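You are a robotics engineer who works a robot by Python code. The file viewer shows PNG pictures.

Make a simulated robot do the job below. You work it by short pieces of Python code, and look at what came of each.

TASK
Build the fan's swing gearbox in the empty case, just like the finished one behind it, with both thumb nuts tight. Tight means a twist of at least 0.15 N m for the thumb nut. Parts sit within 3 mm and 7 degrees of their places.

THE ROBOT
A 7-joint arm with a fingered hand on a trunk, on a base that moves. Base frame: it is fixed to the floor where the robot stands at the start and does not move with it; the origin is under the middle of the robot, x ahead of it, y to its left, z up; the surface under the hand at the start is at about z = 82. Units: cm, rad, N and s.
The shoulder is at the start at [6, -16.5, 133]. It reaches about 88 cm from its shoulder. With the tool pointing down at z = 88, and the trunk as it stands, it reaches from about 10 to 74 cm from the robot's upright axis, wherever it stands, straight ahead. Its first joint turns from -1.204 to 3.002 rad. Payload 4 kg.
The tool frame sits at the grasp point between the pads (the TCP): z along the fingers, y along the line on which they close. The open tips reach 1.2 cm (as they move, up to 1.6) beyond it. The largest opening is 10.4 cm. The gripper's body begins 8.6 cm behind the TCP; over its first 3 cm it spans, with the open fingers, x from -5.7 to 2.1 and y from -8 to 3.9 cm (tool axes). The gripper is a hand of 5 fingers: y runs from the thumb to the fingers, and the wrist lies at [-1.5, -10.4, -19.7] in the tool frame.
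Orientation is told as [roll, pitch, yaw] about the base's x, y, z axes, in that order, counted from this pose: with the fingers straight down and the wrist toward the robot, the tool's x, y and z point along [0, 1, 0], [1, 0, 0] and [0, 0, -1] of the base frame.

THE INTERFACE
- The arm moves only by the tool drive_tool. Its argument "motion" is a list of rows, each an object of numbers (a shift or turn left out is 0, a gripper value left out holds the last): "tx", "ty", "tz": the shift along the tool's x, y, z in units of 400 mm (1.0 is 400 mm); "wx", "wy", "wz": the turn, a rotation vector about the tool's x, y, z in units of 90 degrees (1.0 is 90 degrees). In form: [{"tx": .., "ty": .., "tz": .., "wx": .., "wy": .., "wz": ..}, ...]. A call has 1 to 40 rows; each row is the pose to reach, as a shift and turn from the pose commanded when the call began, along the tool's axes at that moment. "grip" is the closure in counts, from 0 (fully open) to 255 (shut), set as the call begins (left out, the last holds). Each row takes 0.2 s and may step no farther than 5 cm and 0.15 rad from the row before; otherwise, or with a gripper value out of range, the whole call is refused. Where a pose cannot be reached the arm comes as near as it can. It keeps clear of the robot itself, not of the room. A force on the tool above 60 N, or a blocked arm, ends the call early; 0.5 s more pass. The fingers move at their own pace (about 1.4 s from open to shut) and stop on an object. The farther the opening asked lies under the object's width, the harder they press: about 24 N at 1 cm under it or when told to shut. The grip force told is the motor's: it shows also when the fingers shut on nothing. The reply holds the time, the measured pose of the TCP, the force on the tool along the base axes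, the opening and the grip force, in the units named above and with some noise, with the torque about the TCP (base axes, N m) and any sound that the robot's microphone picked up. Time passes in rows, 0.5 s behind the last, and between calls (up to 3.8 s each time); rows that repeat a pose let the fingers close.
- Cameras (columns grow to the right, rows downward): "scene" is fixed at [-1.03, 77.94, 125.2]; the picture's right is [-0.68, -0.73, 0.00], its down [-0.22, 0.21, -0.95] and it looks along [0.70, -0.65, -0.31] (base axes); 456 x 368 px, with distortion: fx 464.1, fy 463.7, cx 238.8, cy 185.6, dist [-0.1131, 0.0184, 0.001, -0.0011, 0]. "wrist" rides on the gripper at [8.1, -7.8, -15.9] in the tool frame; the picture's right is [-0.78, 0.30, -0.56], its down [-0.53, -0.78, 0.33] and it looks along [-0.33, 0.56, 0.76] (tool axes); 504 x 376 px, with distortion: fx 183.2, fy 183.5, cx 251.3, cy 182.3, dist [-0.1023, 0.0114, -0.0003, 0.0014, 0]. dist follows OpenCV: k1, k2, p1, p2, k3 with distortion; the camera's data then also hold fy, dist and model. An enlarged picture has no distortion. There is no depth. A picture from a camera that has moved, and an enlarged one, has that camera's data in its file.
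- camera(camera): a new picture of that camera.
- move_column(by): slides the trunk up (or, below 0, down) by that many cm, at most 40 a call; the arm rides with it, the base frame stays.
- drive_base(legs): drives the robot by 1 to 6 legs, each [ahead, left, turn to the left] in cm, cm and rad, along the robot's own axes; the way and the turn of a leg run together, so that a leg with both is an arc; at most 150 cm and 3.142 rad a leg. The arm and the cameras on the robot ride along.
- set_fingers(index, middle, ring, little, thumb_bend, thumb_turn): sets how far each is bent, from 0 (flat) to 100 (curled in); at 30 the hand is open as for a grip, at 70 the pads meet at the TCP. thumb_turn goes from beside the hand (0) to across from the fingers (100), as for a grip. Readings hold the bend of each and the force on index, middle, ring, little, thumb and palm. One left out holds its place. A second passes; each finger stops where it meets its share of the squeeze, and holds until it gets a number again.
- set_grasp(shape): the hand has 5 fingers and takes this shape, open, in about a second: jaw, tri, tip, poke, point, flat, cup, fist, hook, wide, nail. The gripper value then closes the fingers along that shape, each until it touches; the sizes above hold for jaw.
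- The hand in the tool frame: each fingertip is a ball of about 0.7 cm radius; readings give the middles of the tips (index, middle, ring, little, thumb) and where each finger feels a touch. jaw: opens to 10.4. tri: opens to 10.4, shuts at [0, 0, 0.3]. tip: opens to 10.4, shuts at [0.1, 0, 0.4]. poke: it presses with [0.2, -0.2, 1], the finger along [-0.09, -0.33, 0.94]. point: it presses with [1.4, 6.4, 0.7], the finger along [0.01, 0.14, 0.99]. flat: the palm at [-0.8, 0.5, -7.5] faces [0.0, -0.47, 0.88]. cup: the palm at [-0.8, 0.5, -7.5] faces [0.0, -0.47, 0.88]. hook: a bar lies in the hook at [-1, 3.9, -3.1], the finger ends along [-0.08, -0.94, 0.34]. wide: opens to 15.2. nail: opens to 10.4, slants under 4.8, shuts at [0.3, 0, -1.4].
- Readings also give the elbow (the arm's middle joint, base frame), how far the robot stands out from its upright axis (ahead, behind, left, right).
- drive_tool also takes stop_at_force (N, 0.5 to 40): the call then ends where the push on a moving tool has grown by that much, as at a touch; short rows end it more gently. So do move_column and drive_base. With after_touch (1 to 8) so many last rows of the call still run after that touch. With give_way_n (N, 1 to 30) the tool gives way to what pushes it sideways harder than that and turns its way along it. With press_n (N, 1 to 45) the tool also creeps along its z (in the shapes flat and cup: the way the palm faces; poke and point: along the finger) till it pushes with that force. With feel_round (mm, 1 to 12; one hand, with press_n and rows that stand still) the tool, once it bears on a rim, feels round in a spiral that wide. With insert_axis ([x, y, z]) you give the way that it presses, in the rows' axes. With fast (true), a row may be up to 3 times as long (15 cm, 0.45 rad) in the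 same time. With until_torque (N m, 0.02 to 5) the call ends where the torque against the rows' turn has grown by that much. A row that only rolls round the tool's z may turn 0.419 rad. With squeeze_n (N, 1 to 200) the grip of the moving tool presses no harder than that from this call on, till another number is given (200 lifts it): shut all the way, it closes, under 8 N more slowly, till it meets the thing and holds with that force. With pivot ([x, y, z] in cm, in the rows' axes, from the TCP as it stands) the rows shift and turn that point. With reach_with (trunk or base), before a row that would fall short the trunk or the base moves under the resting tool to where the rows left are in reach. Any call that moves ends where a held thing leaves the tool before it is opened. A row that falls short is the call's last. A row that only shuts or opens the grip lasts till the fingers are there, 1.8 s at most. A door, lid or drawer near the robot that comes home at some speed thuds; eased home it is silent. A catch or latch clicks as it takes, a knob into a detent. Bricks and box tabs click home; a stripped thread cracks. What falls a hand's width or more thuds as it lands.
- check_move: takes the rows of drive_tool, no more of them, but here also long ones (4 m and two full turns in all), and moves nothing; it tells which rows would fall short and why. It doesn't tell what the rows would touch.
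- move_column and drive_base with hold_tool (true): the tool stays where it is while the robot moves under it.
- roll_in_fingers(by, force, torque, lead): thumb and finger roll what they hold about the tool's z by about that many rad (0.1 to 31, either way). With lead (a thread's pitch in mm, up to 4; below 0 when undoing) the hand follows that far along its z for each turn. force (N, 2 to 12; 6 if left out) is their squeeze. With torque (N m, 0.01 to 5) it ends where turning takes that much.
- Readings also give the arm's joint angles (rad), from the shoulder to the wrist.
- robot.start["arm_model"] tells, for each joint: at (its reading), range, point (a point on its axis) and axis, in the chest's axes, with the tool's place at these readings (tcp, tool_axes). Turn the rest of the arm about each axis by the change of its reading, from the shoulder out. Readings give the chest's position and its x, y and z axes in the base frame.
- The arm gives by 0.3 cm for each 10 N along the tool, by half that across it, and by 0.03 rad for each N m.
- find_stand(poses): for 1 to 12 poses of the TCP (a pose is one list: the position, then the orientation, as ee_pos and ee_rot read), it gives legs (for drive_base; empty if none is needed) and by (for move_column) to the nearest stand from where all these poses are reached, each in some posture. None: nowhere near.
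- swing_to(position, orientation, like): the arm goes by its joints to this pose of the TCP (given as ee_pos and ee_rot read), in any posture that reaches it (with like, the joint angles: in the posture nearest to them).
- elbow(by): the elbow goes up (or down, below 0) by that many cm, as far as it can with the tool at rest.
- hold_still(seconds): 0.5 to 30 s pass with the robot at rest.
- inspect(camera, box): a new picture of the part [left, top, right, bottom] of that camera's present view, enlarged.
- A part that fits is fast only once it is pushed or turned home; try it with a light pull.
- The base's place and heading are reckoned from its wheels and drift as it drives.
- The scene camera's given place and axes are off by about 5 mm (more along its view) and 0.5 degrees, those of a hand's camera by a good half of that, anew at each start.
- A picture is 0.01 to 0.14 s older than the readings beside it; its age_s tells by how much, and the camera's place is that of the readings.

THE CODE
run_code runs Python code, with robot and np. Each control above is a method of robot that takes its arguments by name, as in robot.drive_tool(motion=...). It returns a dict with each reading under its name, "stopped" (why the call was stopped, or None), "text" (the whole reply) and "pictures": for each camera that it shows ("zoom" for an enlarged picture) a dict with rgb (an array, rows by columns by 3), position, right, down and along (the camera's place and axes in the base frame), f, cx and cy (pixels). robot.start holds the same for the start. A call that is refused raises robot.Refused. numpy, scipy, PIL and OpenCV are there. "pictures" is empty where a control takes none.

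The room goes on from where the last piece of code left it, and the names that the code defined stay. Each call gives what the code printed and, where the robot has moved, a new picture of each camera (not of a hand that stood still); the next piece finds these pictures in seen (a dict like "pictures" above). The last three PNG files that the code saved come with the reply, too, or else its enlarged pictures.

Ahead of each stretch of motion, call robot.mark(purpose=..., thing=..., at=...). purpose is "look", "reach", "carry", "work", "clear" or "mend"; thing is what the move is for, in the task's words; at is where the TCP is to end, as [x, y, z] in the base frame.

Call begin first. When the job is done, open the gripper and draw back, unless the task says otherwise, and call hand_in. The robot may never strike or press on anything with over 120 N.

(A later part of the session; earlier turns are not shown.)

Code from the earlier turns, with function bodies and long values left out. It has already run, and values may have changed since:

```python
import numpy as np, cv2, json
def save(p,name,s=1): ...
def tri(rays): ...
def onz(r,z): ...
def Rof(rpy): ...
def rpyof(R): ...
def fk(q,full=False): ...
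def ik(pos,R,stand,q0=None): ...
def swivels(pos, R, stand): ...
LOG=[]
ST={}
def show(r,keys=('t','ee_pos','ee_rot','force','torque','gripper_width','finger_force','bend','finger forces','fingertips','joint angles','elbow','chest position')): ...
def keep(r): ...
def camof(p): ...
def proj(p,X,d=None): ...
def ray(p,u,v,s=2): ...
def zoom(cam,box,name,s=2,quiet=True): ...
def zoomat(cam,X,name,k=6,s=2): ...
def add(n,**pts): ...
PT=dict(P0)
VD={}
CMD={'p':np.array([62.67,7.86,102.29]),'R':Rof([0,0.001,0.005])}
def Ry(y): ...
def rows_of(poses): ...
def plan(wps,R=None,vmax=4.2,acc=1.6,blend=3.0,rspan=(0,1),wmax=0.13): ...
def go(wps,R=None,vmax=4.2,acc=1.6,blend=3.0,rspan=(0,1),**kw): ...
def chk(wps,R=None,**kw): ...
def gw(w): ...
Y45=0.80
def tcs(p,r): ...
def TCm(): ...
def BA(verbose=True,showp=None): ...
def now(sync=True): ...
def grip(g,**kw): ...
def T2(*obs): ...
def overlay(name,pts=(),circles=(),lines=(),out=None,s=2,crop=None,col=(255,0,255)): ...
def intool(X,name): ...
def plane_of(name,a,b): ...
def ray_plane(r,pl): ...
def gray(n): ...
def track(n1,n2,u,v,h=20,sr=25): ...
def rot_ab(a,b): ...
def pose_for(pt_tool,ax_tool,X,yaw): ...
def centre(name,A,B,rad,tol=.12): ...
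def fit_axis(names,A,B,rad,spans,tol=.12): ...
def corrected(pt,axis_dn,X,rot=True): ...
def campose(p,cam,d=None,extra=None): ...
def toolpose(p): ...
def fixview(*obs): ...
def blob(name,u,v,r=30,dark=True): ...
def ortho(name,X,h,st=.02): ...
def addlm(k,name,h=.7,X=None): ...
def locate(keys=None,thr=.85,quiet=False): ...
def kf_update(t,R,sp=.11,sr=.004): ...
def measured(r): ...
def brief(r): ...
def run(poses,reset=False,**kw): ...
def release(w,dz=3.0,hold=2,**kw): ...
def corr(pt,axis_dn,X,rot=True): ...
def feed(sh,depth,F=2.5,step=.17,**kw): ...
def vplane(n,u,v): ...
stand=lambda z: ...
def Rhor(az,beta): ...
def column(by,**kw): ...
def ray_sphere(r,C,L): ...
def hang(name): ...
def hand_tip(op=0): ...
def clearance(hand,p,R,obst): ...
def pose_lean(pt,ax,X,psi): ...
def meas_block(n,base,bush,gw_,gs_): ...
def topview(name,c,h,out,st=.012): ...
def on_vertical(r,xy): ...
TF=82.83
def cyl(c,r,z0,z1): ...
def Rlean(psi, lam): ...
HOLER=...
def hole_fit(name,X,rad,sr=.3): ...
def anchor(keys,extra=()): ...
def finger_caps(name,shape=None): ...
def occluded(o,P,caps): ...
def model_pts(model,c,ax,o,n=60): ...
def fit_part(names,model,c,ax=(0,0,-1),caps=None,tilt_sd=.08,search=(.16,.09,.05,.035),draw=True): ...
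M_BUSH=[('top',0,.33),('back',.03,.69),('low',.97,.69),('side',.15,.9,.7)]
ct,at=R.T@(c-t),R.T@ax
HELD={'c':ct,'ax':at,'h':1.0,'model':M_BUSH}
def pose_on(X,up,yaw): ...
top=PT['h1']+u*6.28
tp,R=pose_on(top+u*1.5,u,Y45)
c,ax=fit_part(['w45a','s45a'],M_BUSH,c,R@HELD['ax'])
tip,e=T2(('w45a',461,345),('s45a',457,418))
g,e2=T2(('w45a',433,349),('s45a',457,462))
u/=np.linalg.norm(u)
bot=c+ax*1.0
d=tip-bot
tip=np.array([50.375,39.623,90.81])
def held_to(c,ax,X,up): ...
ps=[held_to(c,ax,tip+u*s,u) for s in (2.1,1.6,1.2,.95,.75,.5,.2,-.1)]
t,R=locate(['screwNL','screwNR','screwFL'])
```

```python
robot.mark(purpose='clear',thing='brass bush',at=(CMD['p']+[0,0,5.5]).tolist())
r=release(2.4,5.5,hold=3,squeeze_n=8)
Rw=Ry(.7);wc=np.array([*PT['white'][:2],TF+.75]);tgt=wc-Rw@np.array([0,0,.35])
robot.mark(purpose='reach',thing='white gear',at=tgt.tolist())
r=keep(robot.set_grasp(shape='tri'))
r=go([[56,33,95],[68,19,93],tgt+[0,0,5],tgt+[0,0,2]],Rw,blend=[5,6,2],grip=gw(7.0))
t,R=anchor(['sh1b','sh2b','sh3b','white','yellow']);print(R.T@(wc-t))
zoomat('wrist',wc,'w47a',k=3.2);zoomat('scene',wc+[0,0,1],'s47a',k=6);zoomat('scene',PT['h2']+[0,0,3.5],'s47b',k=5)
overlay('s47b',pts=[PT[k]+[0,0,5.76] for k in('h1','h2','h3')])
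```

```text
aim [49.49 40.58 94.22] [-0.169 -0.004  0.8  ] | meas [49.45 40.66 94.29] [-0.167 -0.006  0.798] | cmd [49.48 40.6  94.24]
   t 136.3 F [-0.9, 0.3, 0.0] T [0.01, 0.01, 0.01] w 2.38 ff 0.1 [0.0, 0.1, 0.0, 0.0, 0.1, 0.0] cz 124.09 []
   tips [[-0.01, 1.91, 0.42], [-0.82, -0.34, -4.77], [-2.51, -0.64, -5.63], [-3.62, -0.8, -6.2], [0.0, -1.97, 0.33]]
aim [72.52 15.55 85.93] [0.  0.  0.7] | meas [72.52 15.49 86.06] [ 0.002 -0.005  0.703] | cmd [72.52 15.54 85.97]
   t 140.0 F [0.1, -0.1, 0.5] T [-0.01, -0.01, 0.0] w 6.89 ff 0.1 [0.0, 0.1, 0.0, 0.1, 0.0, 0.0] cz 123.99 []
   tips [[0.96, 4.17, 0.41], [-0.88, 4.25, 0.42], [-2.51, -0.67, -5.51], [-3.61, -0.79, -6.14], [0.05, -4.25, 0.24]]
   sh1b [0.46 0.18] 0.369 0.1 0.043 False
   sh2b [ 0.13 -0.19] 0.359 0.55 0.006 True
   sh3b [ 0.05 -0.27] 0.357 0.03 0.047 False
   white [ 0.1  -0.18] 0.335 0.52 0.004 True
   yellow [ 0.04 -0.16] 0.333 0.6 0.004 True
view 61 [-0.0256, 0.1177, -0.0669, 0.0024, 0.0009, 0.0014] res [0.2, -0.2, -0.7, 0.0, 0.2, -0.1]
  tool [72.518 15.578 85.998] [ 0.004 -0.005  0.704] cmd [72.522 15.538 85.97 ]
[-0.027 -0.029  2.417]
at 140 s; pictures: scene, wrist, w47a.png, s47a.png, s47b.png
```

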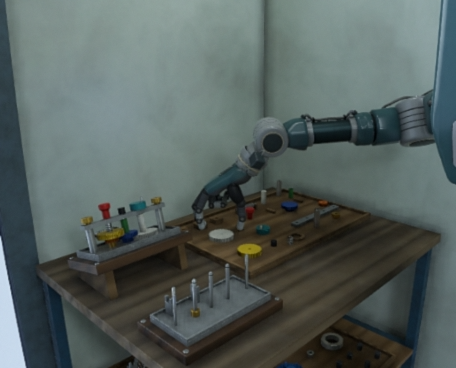

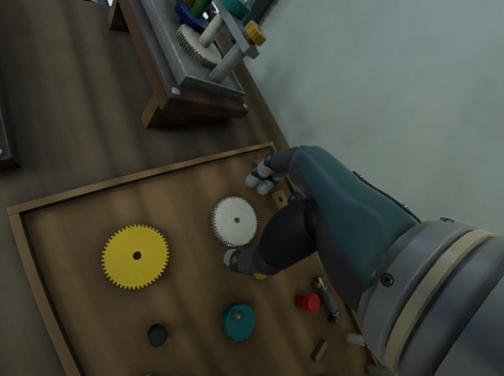

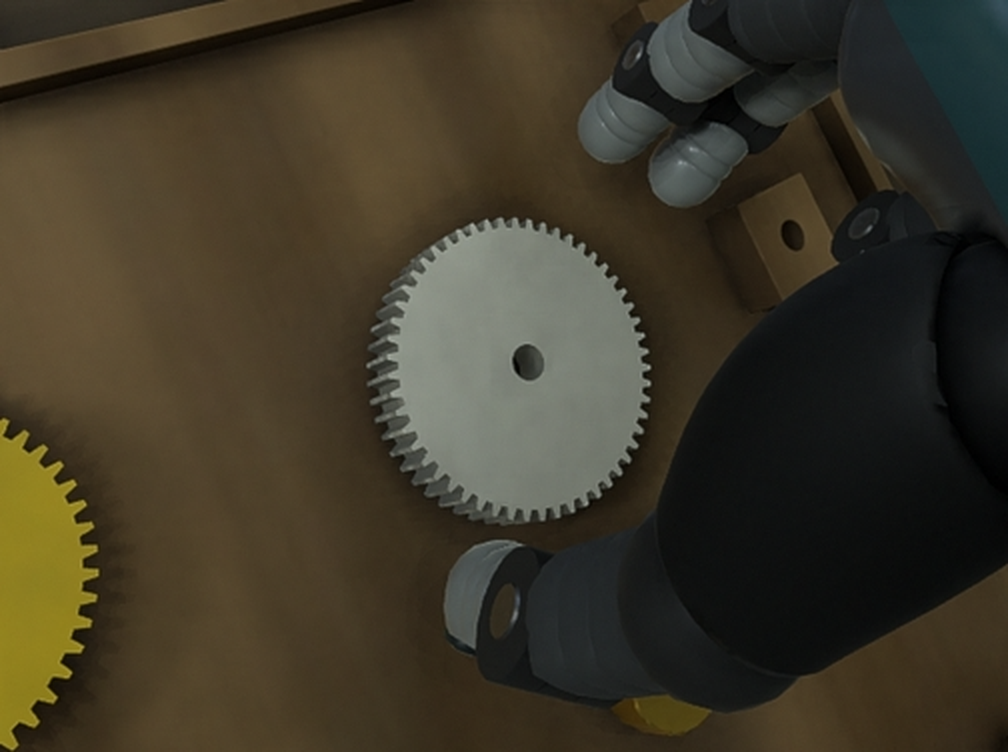

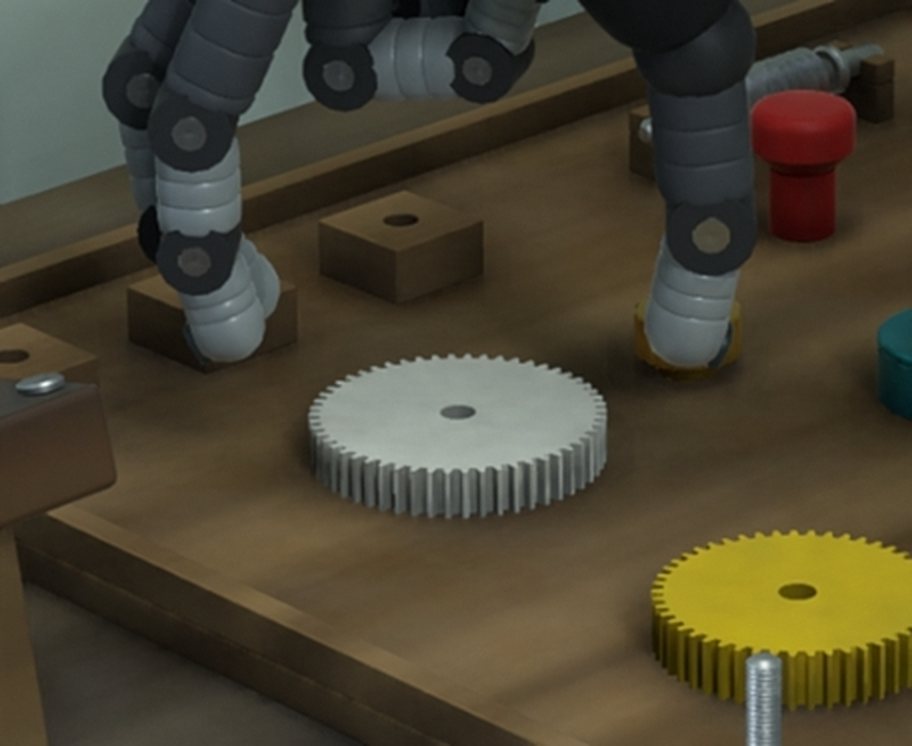

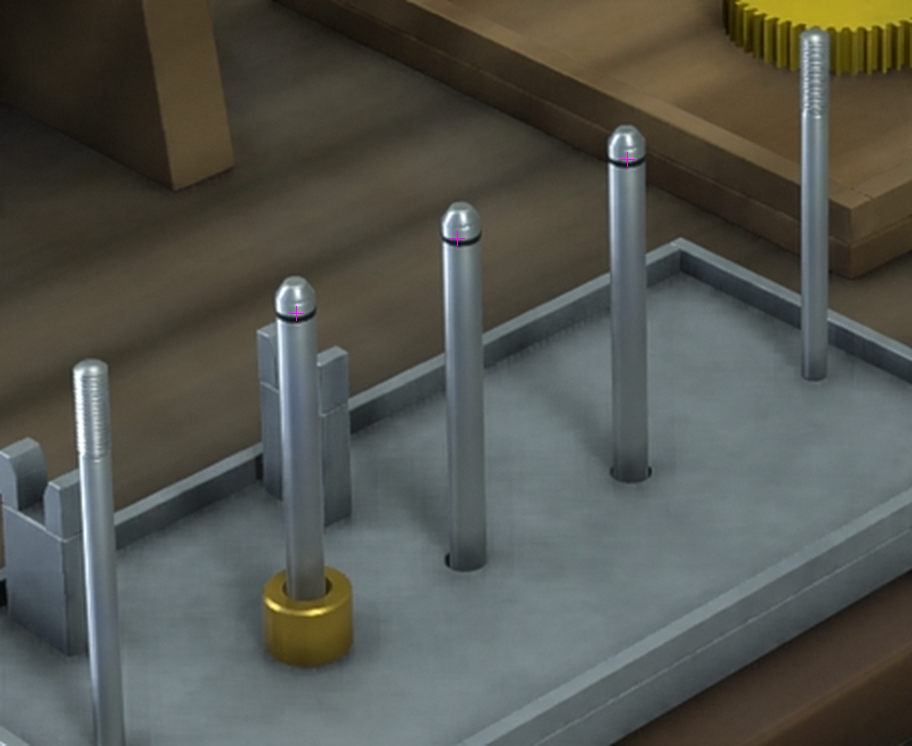

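```python
print(ST['elbow'],ST['joint angles'])
def descend(d,touch=True,F=2.0,**kw):
    p0=CMD['p'].copy();Rc=CMD['R'];d=np.array(d,float);lat=d*[1,1,0];D=-d[2]
    zs=[z for z in (.3,.8,1.3,1.8,2.3,2.8) if z<D-.55]+[D-.35,D-.17,D]+([D+.1,D+.2] if touch else [])
    ps=[(p0+lat*min(1,z/.7)-[0,0,z],Rc) for z in zs if z>0]
    return run(ps,stop_at_force=F,**kw)
r=descend((wc-R@[0.02,-.05,.3])-t)
t,R=anchor(['sh2b','white','yellow']);print(R.T@(wc-t))
```

```text
[43.5, -15.73, 109.25] [1.042, 0.52, -1.312, 1.449, 0.969, -0.859, 0.25]
aim [72.57 15.53 83.65] [-0.  -0.   0.7] | meas [72.55 15.58 84.02] [ 0.    -0.006  0.703] | cmd [72.57 15.53 84.02]
   t 142.2 F [0.2, -0.4, 0.4] T [-0.03, -0.01, -0.01] w 6.89 ff 0.1 [0.0, 0.2, 0.0, 0.0, 0.1, 0.1] cz 123.99 ["stopped in row 8: the force on the tool changed by as much as was asked; the commanded pose now lies on the row's line, as far along as the tool got"]
   tips [[0.96, 4.17, 0.41], [-0.88, 4.25, 0.42], [-2.51, -0.67, -5.51], [-3.61, -0.79, -6.14], [0.05, -4.25, 0.24]]
   sh2b [-0.01 -0.08] 0.406 0.33 0.028 False
   white [-0.05 -0.01] 0.335 0.52 0.004 True
   yellow [-0.08 -0.  ] 0.333 0.6 0.005 True
view 62 [0.0764, 0.0022, -0.0565, 0.0001, -0.0005, 0.0005] res [-0.3, -0.0, 0.3, 0.0]
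  tool [72.622 15.599 83.997] [ 0.001 -0.007  0.704] cmd [72.572 15.529 84.024]
[ 0.033 -0.112  0.416]
at 142 s; pictures: scene, wrist, 557_zoom.png, 559_zoom.png, 561_zoom.png
```

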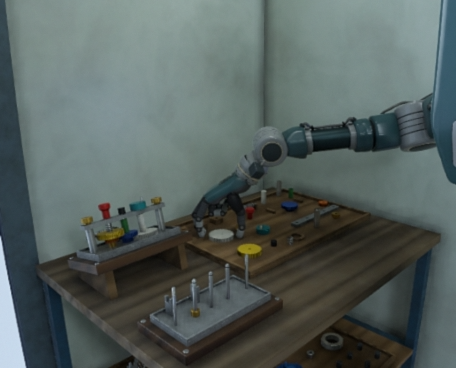

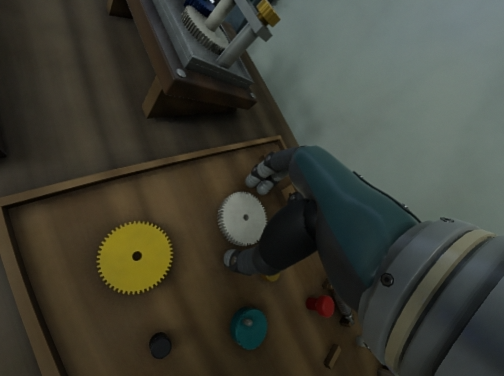

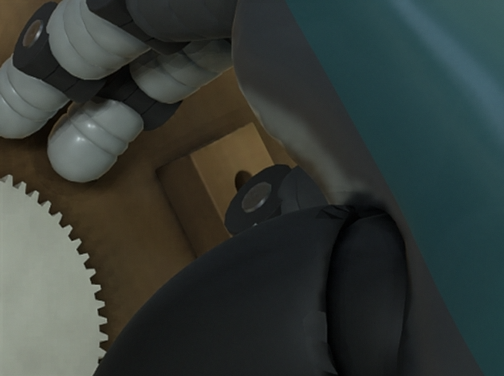

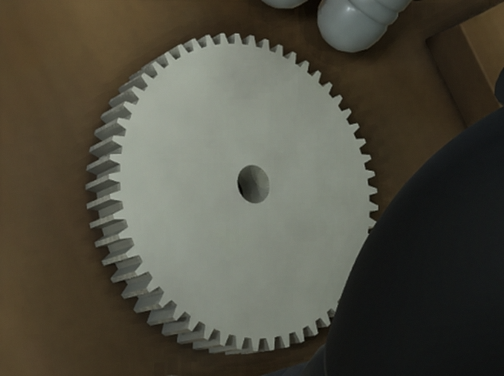

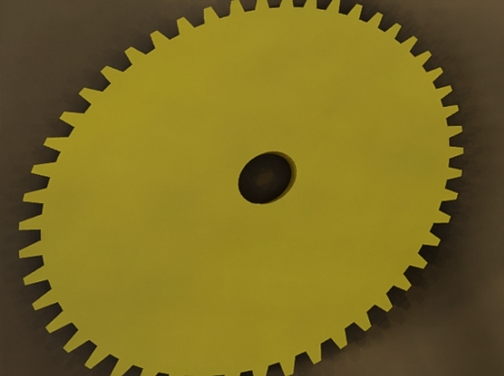

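```python
p0=CMD['p'].copy();Rc=CMD['R']
r=run([(p0-[0,0,.15],Rc)]*6,grip=255,squeeze_n=6)
t,R=anchor(['white','yellow']);print(t[2]-TF)
zoomat('wrist',wc,'w48a',k=4);zoomat('scene',wc+[0,0,.5],'s48a',k=8)
```

```text
aim [72.57 15.53 83.87] [-0.  -0.   0.7] | meas [72.47 15.63 83.94] [ 0.001 -0.004  0.702] | cmd [72.57 15.53 83.87]
   t 143.8 F [0.0, -0.9, 3.2] T [-0.08, 0.09, 0.02] w 4.77 ff 5.7 [0.1, 1.4, 0.0, 0.0, 3.8, 0.0] cz 123.99 ['mean force: [0.06, 0.0, 3.07]', 'touch: [-, [-0.85, 2.31, 0.61], -, -, [0.13, -3.7, 1.02]]']
   tips [[0.91, 2.76, 0.36], [-0.82, 2.86, 0.44], [-2.51, -0.67, -5.51], [-3.61, -0.79, -6.14], [0.01, -3.49, 0.41]]
   white [-0.34 -0.12] 0.332 0.51 0.005 True
   yellow [-0.18  0.01] 0.329 0.59 0.004 True
view 63 [0.1091, 0.0021, 0.1665, -0.0001, -0.0039, 0.0111] res [-0.1, -2.5, 0.4, 1.8]
  tool [72.62  15.798 84.14 ] [-0.002 -0.007  0.712] cmd [72.572 15.529 83.874]
1.3095232729820623
at 144 s; pictures: scene, wrist, w48a.png, s48a.png
```

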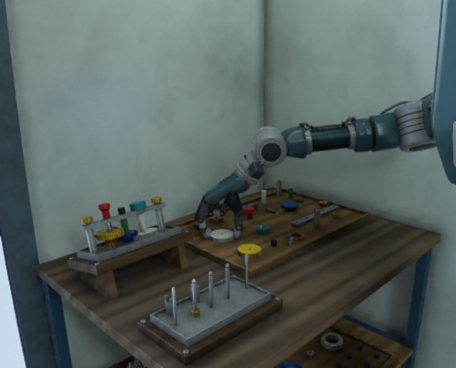

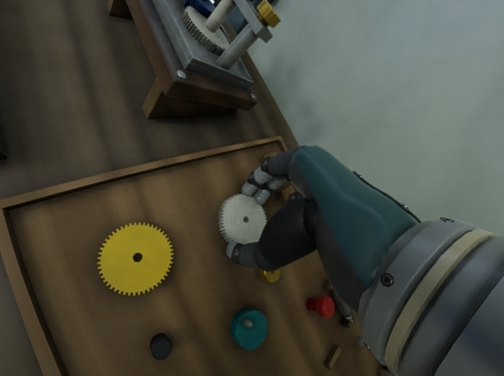

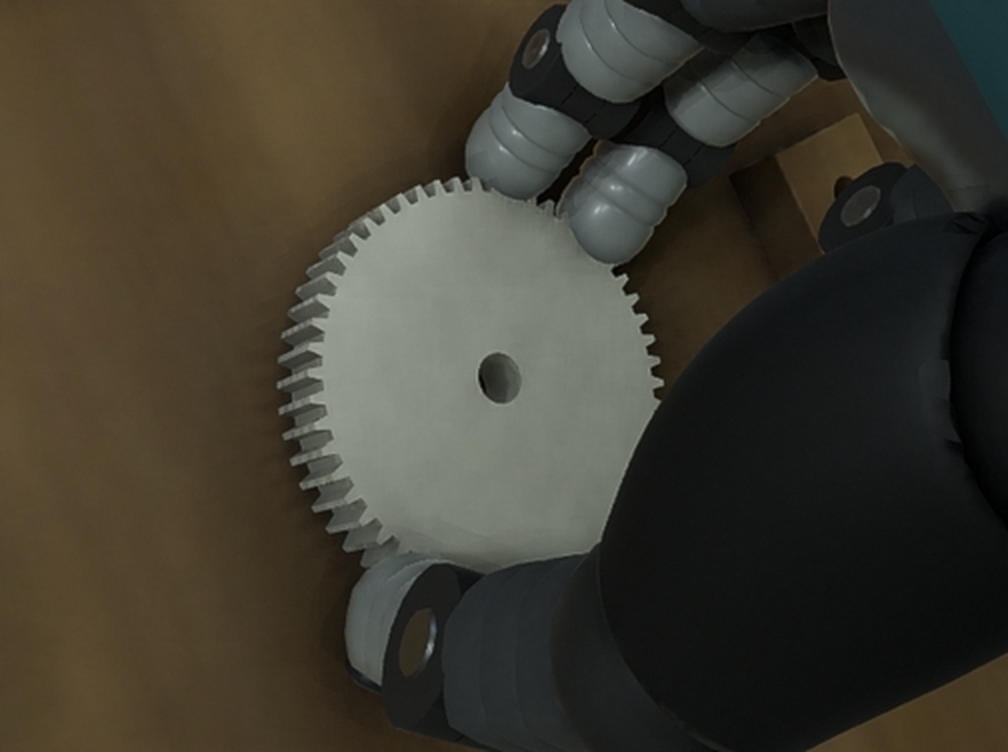

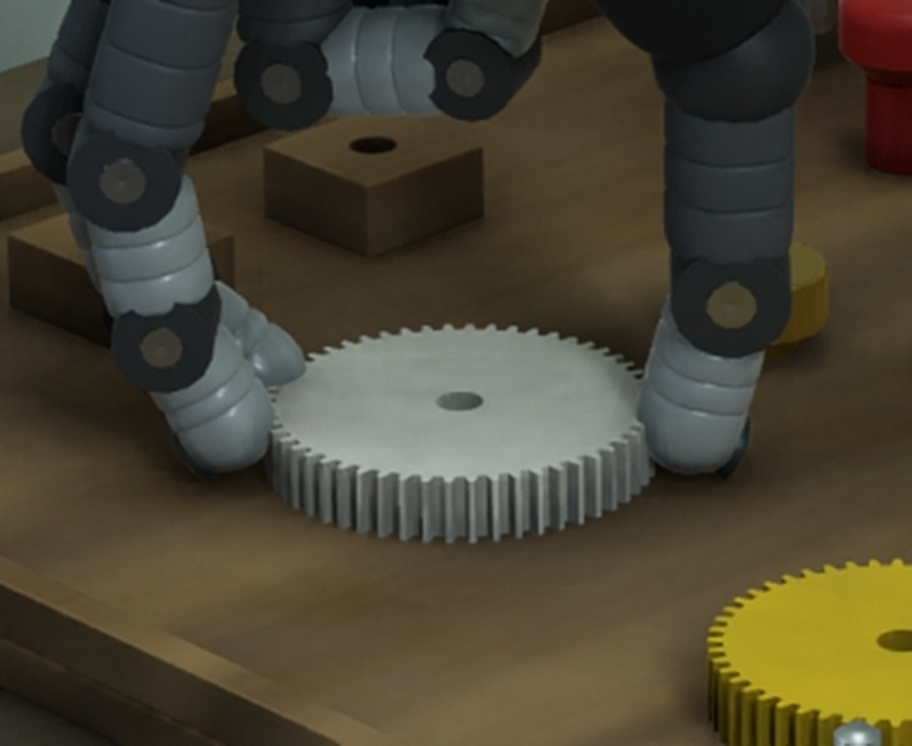

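```python
import inspect as _i
print(HOLER)
zoomat('wrist',PT['white'],'w_a',k=3)
zoomat('scene',PT['white'],'s_a',k=6)
```

```text
{'sh1b': 0.36, 'sh2b': 0.36, 'sh3b': 0.36, 'white': 0.34, 'yellow': 0.34, 'blue': 0.34, 'orange': 0.34, 'b1': 0.3, 'b2': 0.35, 'b4': 0.35, 'b5': 0.3}
at 144 s; pictures: w_a.png, s_a.png
```

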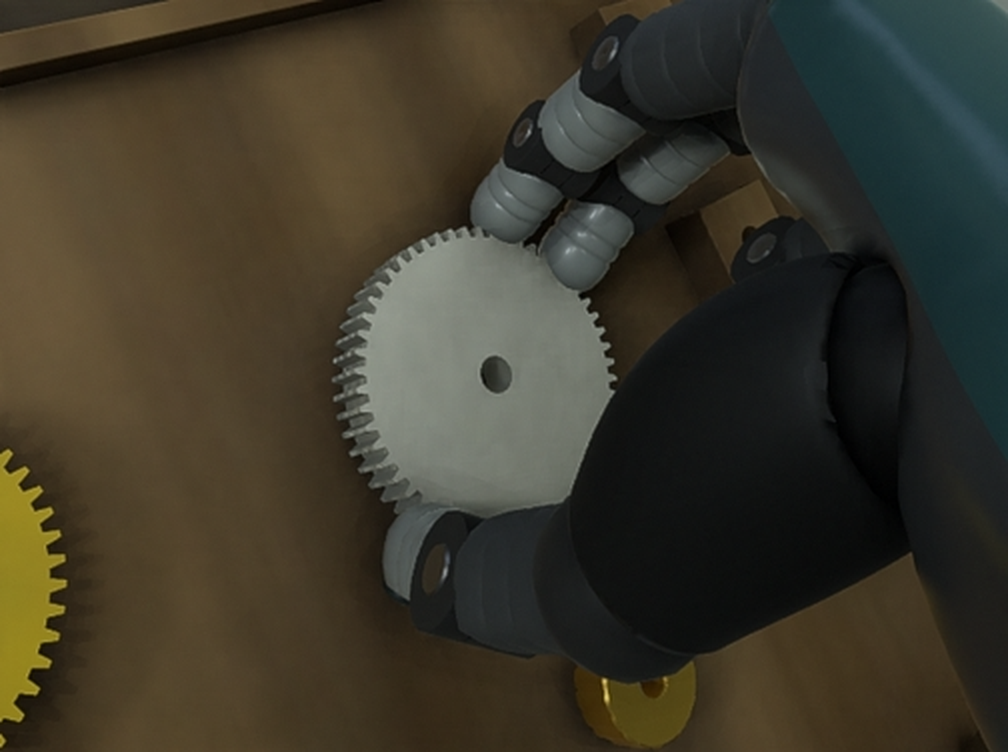

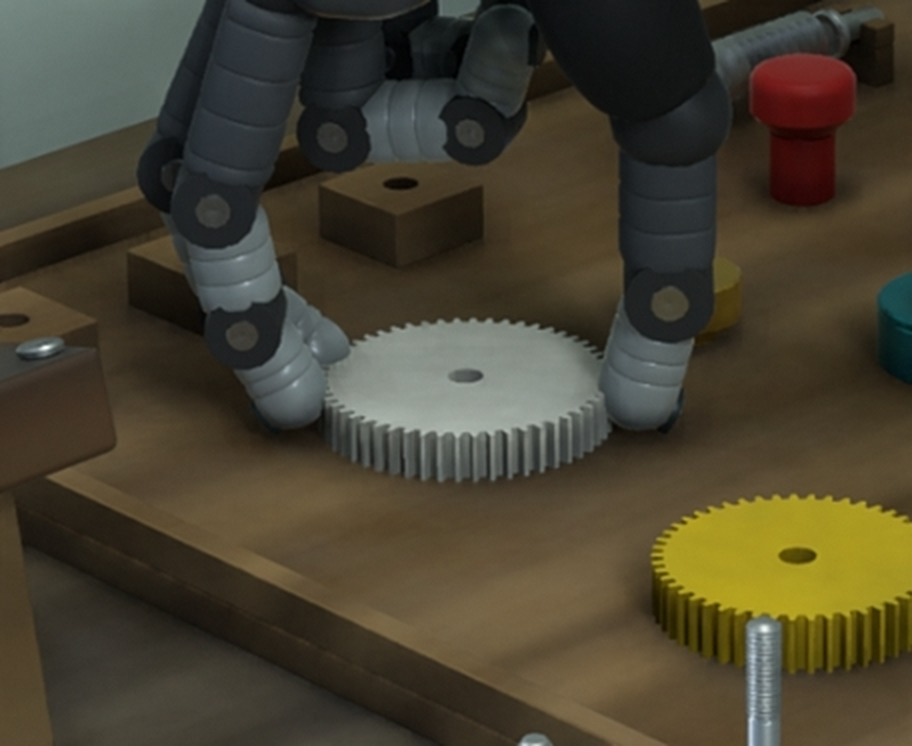

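```python
VD.pop(len(LOG),None)
robot.mark(purpose='carry',thing='white gear',at=[49.8,33.4,92.5])
p0=CMD['p'].copy();R=CMD['R']
r=run([(p0+[0,0,.06],R),(p0+[0,0,.12],R),(p0+[0,0,.14],R)],grip=255,squeeze_n=6)
print(r['touch'])
zoomat('wrist',PT['white'],'w_a',k=3)
zoomat('scene',PT['white'],'s_a',k=6)
```

```text
aim [72.57 15.53 84.01] [-0.  -0.   0.7] | meas [72.56 15.55 83.98] [ 0.001 -0.     0.702] | cmd [72.57 15.53 84.01]
   t 144.7 F [-0.8, 0.4, 1.4] T [-0.03, 0.09, -0.03] w 4.5 ff 6.2 [2.9, 3.0, 0.0, 0.0, 7.8, 0.1] cz 123.99 ['touch: [[0.66, 2.13, 0.4], [-0.71, 2.2, 0.37], -, -, [-0.03, -3.07, 0.53]]']
   tips [[0.87, 2.71, 0.42], [-0.94, 2.75, 0.41], [-2.42, -0.68, -6.35], [-3.58, -0.78, -6.84], [0.04, -3.36, 0.29]]
[[0.66, 2.13, 0.4], [-0.71, 2.2, 0.37], None, None, [-0.03, -3.07, 0.53]]
at 145 s; pictures: scene, wrist, w_a.png, s_a.png
```

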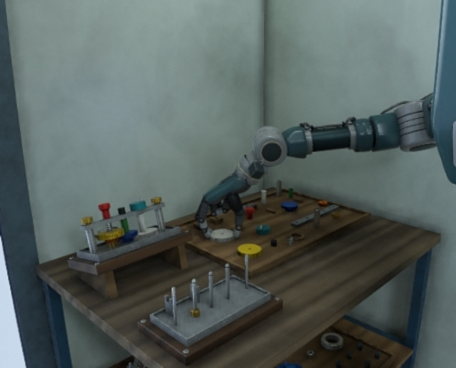

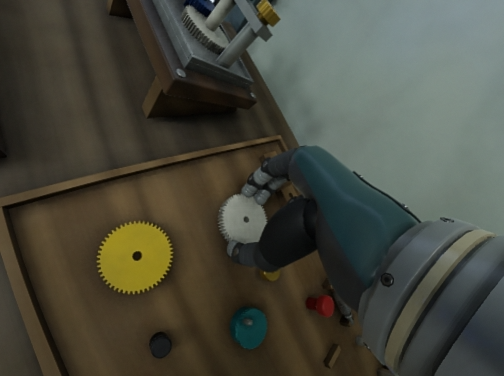

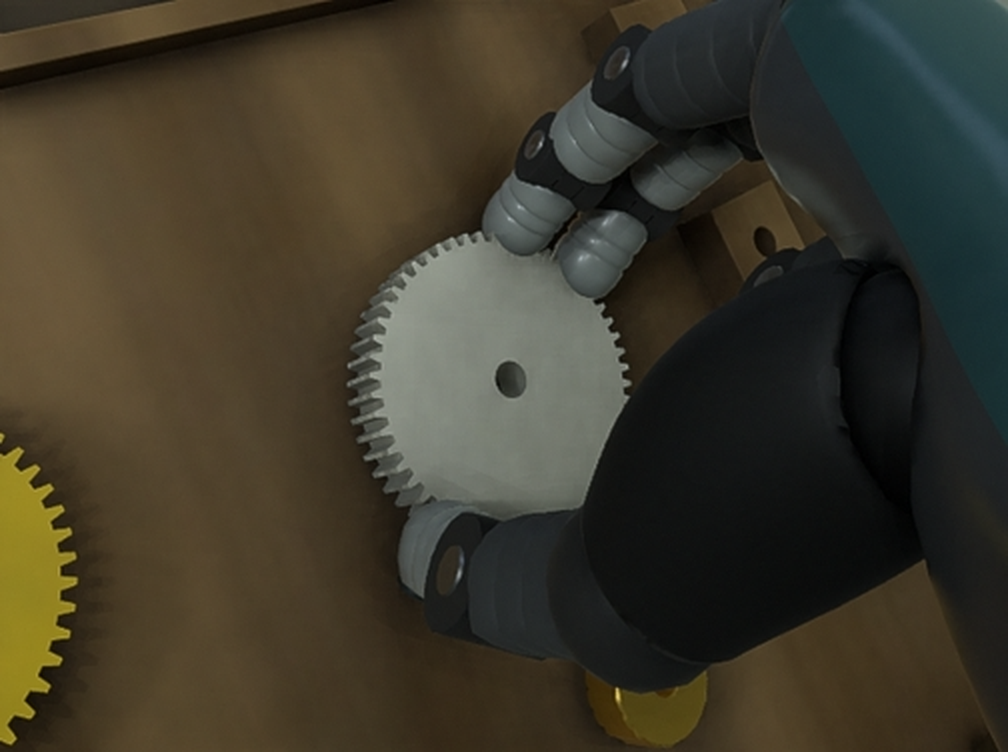

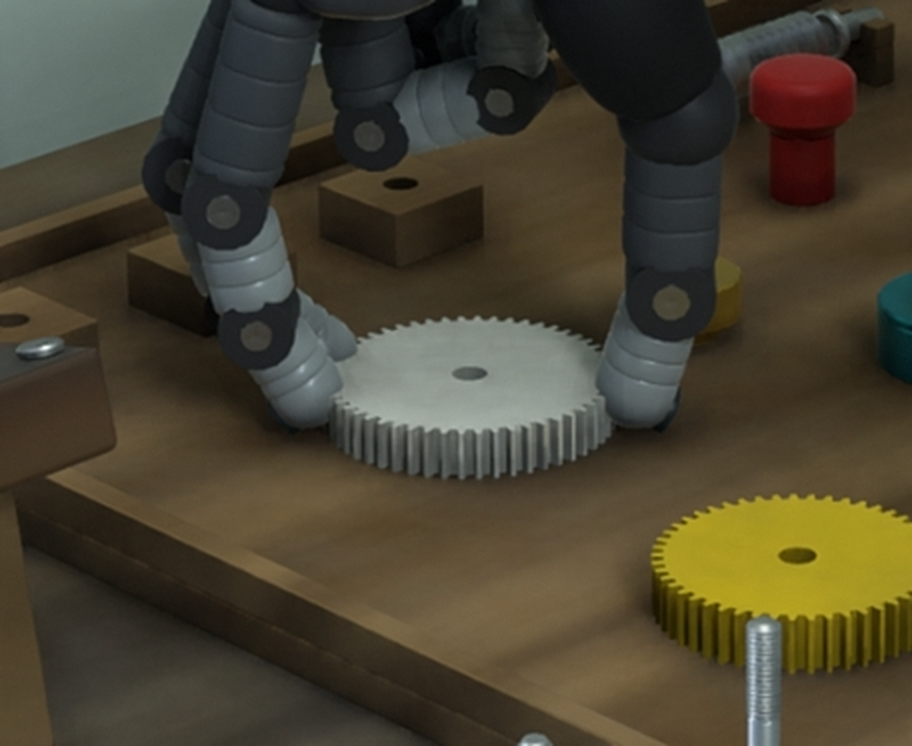

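```python
p0=CMD['p'].copy();R=CMD['R']
r=run([(p0+[0,0,z],R) for z in (.2,.6,1.3,2.2,3.0,3.5)])
print(r['touch'])
c=np.array(CMD['p'])+R@np.array([0,-.4,.15])
zoomat('wrist',c,'w_a',k=3)
zoomat('scene',c,'s_a',k=6)
```

```text
aim [72.57 15.53 87.51] [-0.  -0.   0.7] | meas [72.47 15.58 87.32] [-0.    -0.006  0.702] | cmd [72.55 15.54 87.42]
   t 146.4 F [-0.1, 0.1, -0.5] T [0.03, -0.01, 0.02] w 4.48 ff 6.0 [3.0, 3.2, 0.1, 0.0, 6.0, 0.0] cz 123.99 ['touch: [[0.71, 2.28, 0.47], [-0.8, 2.17, 0.41], -, -, [-0.1, -2.84, 0.33]]']
   tips [[0.87, 2.71, 0.42], [-0.94, 2.75, 0.41], [-2.5, -0.49, -6.58], [-3.69, -0.59, -6.98], [0.04, -3.36, 0.29]]
[[0.71, 2.28, 0.47], [-0.8, 2.17, 0.41], None, None, [-0.1, -2.84, 0.33]]
at 146 s; pictures: scene, wrist, w_a.png, s_a.png
```

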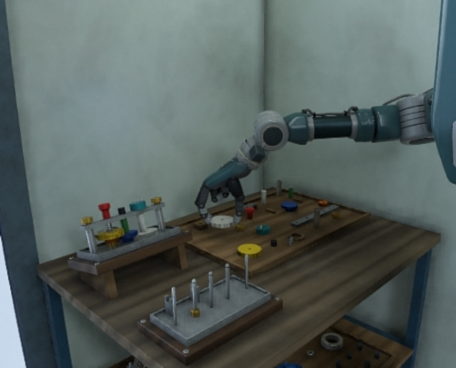

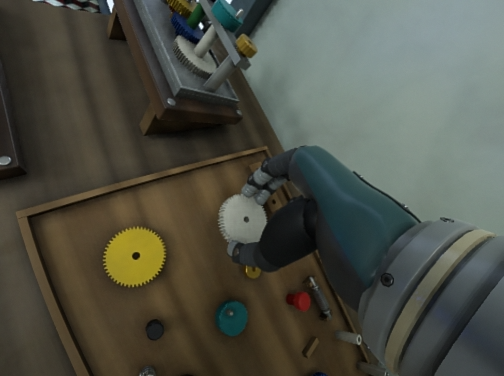

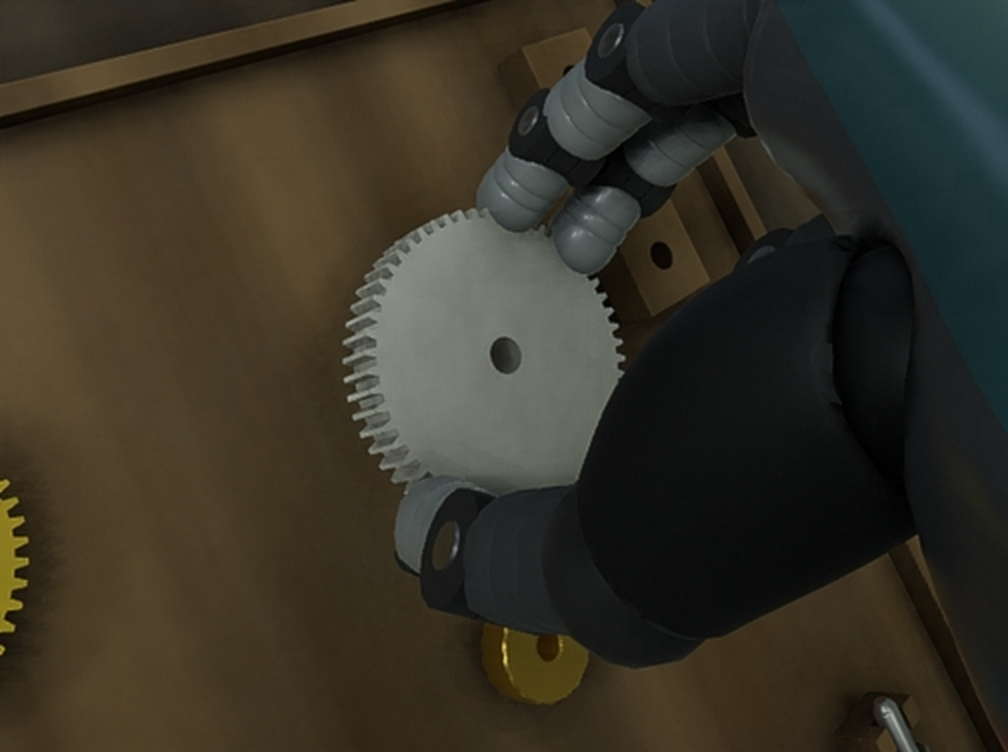

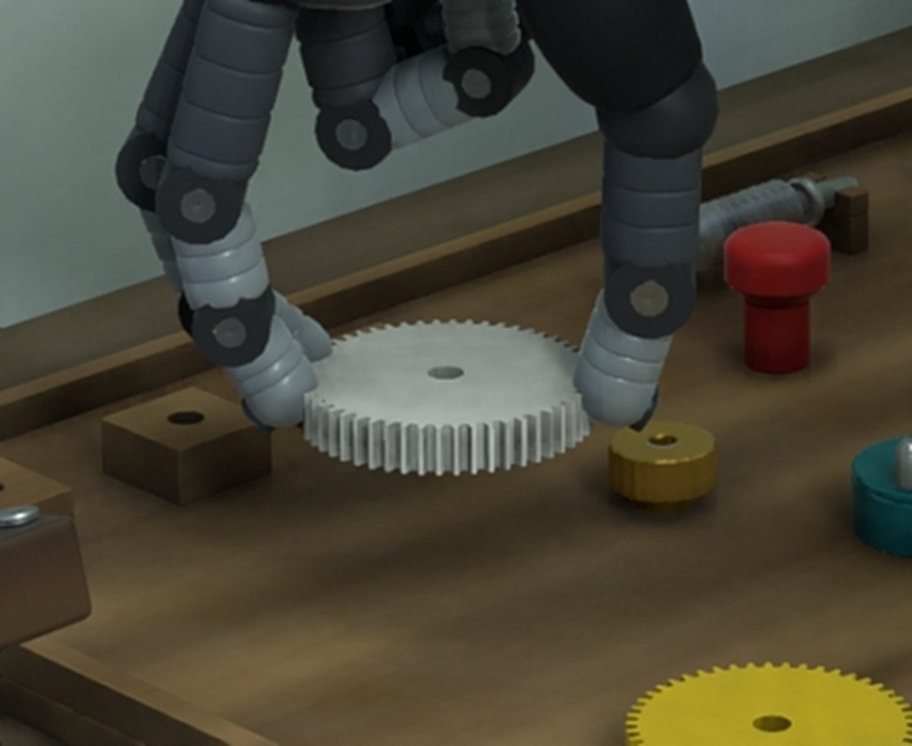

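```python
X,e=T2(('w_a',506,355),('s_a',445,372));print(X,e,intool(X,'w_a'))
zoomat('wrist',X,'w_b',k=6,s=0)
Xh,rad,q,er=hole_fit('w_b',X,.334);print(Xh,rad,q,er,intool(Xh,'w_b'))
zoomat('scene',[50.5,36,86],'s_c',k=3)
zoomat('scene',[73,38,92],'s_m',k=3)
```

```text
[72.261 15.411 87.227] [0.016 0.016] [-0.    -0.378  0.075]
[72.277 15.413 87.227] 0.33004406353322346 0.530097246170044 0.004025775686572249 [-0.009 -0.365  0.075]
at 146 s; pictures: s_c.png, s_m.png
```

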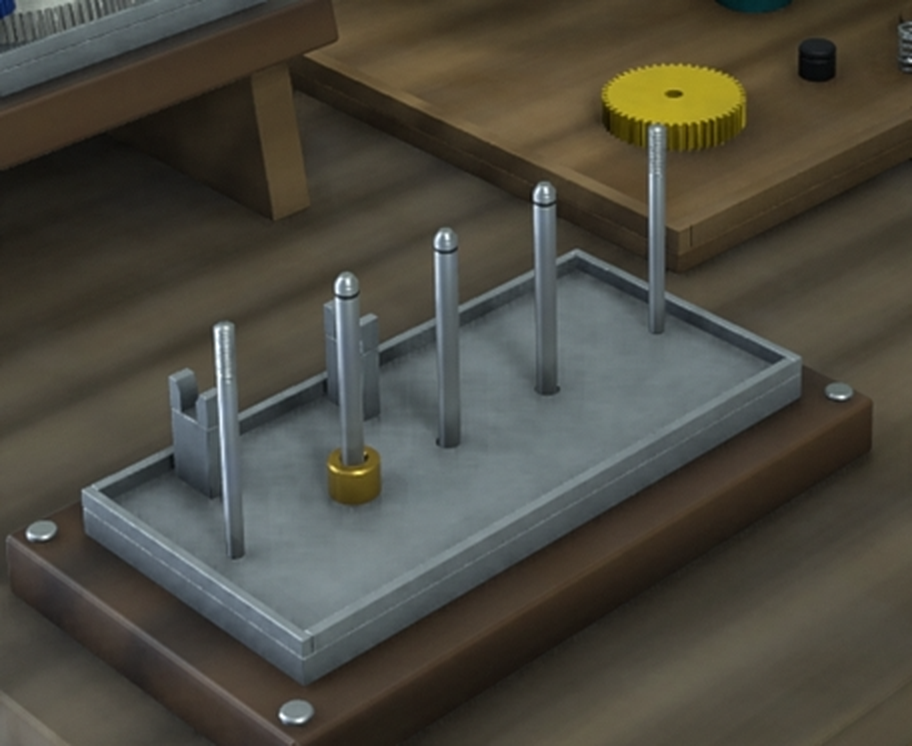

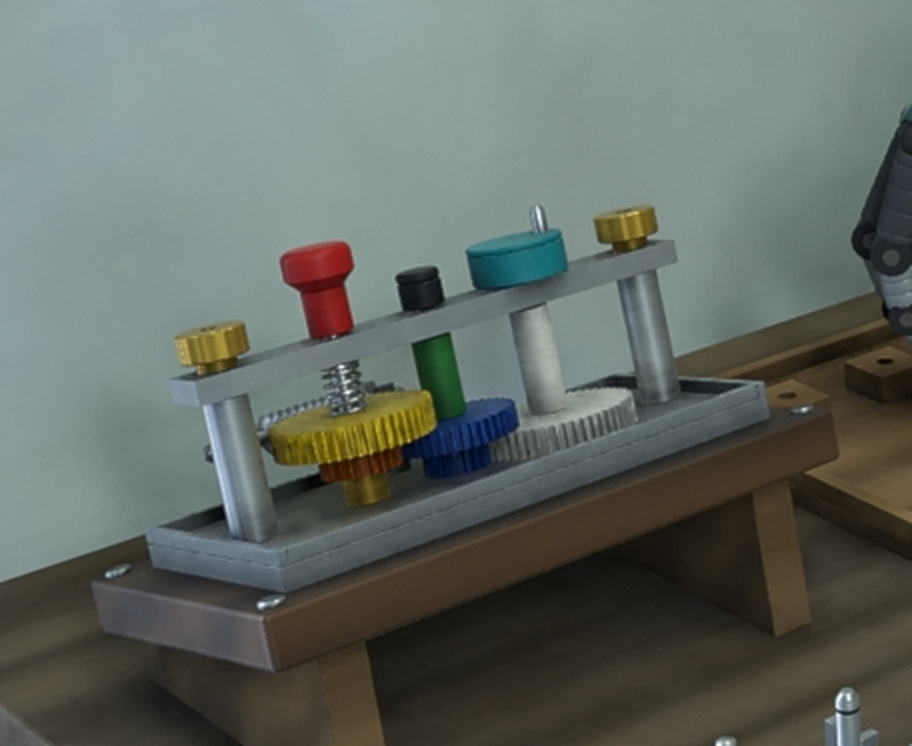

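```python
HELD=dict(c=np.array([-0.03,-0.345,0.12]),ax=np.array([0,0,1.]),h=0.9)
p,R=pose_on(PT['h3']+[0,0,6.28+0.9],[0,0,1],0.66)
print(p,swivels(p,R,stand(124)))
robot.mark(purpose='carry',thing='white gear',at=p.tolist())
r=go([[69,15.8,91.5],[60,20,94.3],p+[0,0,1.6],p],R,blend=[4,6,1.4],vmax=3.8,acc=1.3)
t,Rt=locate(['screwNL','screwNR','screwFL'])
c=t+Rt@HELD['c']
zoomat('wrist',c+[0,0,-2],'w_a',k=3)
zoomat('scene',c+[0,0,-2.5],'s_a',k=6)
```

```text
[50.056 33.603 92.786] (np.float64(38.8), [1.62, 1.61, 1.52])
aim [50.06 33.6  92.79] [0.   0.   0.66] | meas [50.09 33.75 92.8 ] [ 0.    -0.004  0.659] | cmd [50.07 33.65 92.79]
   t 149.1 F [-0.8, 0.2, -0.7] T [0.0, 0.0, 0.01] w 4.48 ff 6.0 [2.9, 3.3, 0.1, 0.0, 5.9, 0.0] cz 124.01 ['touch: [[0.71, 2.19, 0.36], [-0.78, 2.21, 0.38], -, -, [-0.08, -2.85, 0.25]]']
   tips [[0.87, 2.71, 0.42], [-0.94, 2.75, 0.41], [-2.5, -0.49, -6.58], [-3.69, -0.59, -6.98], [0.04, -3.36, 0.29]]
  used ['screwNL', 'screwNR', 'screwFL'] view 66 [-0.0432, -0.0236, 0.0396, -0.0014, 0.0014, 0.002] res [-0.2, -0.2, 0.4, 0.2, -0.3, 0.1]
  tool [49.998 33.692 92.814] [ 0.001 -0.003  0.661]
at 149 s; pictures: scene, wrist, w_a.png, s_a.png
```

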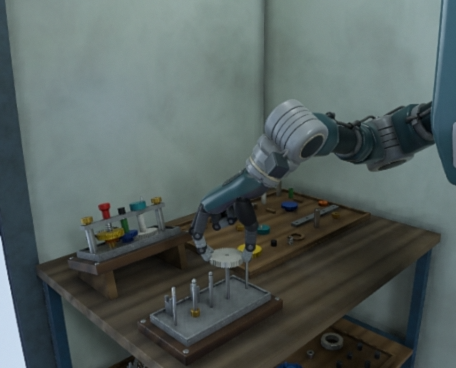

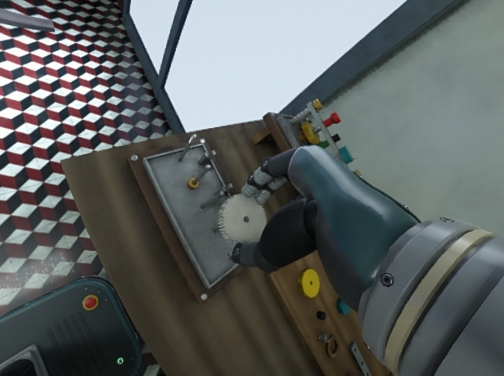

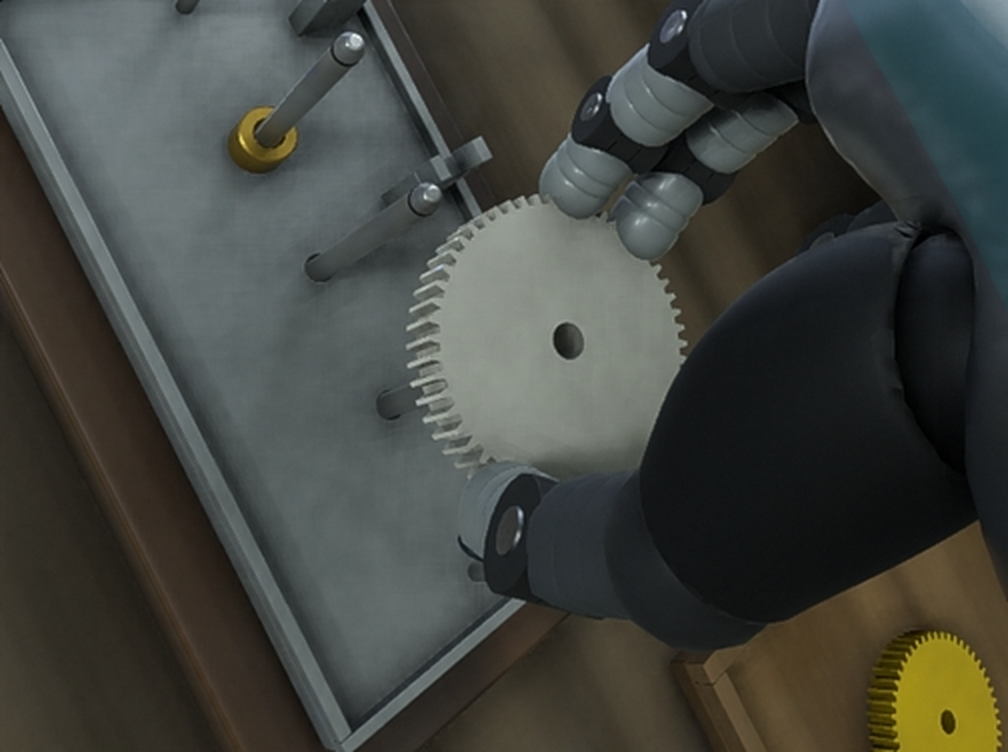

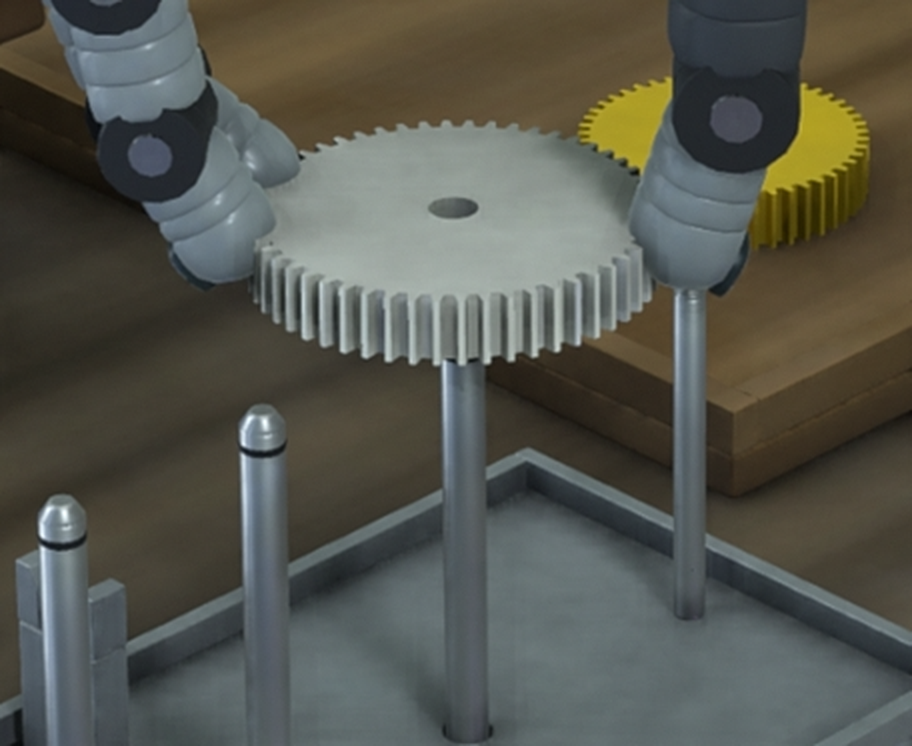

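```python
X,e=T2(('w_a',568,341),('s_a',454,208));print(X,e,intool(X,'w_a'))
zoomat('wrist',X,'w_b',k=6,s=0)
Xh,rad,q,er=hole_fit('w_b',X,.334);print(Xh,rad,q,er,intool(Xh,'w_b'))
print('h2 top',T2(('w_a',427,196),('s_a',262,411)),'h1 top',T2(('w_a',350,45),('s_a',62,501)))
zoomat('wrist',[52.5,40.5,86.5],'w_f',k=5)
zoomat('scene',[52.5,40.5,86.5],'s_f',k=6)
overlay('s_a',pts=[PT['h3']+[0,0,z] for z in (0,2,4,5.76,6.28,8.08)],out='s_a.png')
```

```text
[49.866 33.448 92.491] [0.002 0.002] [-0.112 -0.255  0.322]
[49.88  33.44  92.491] 0.33580143901021847 0.5665237903594971 0.004389294733323851 [-0.127 -0.249  0.322]
h2 top (array([49.467, 37.068, 90.914]), array([0.047, 0.047])) h1 top (array([49.356, 40.394, 90.896]), array([0.049, 0.049]))
at 149 s; pictures: w_f.png, s_f.png, s_a.png
```

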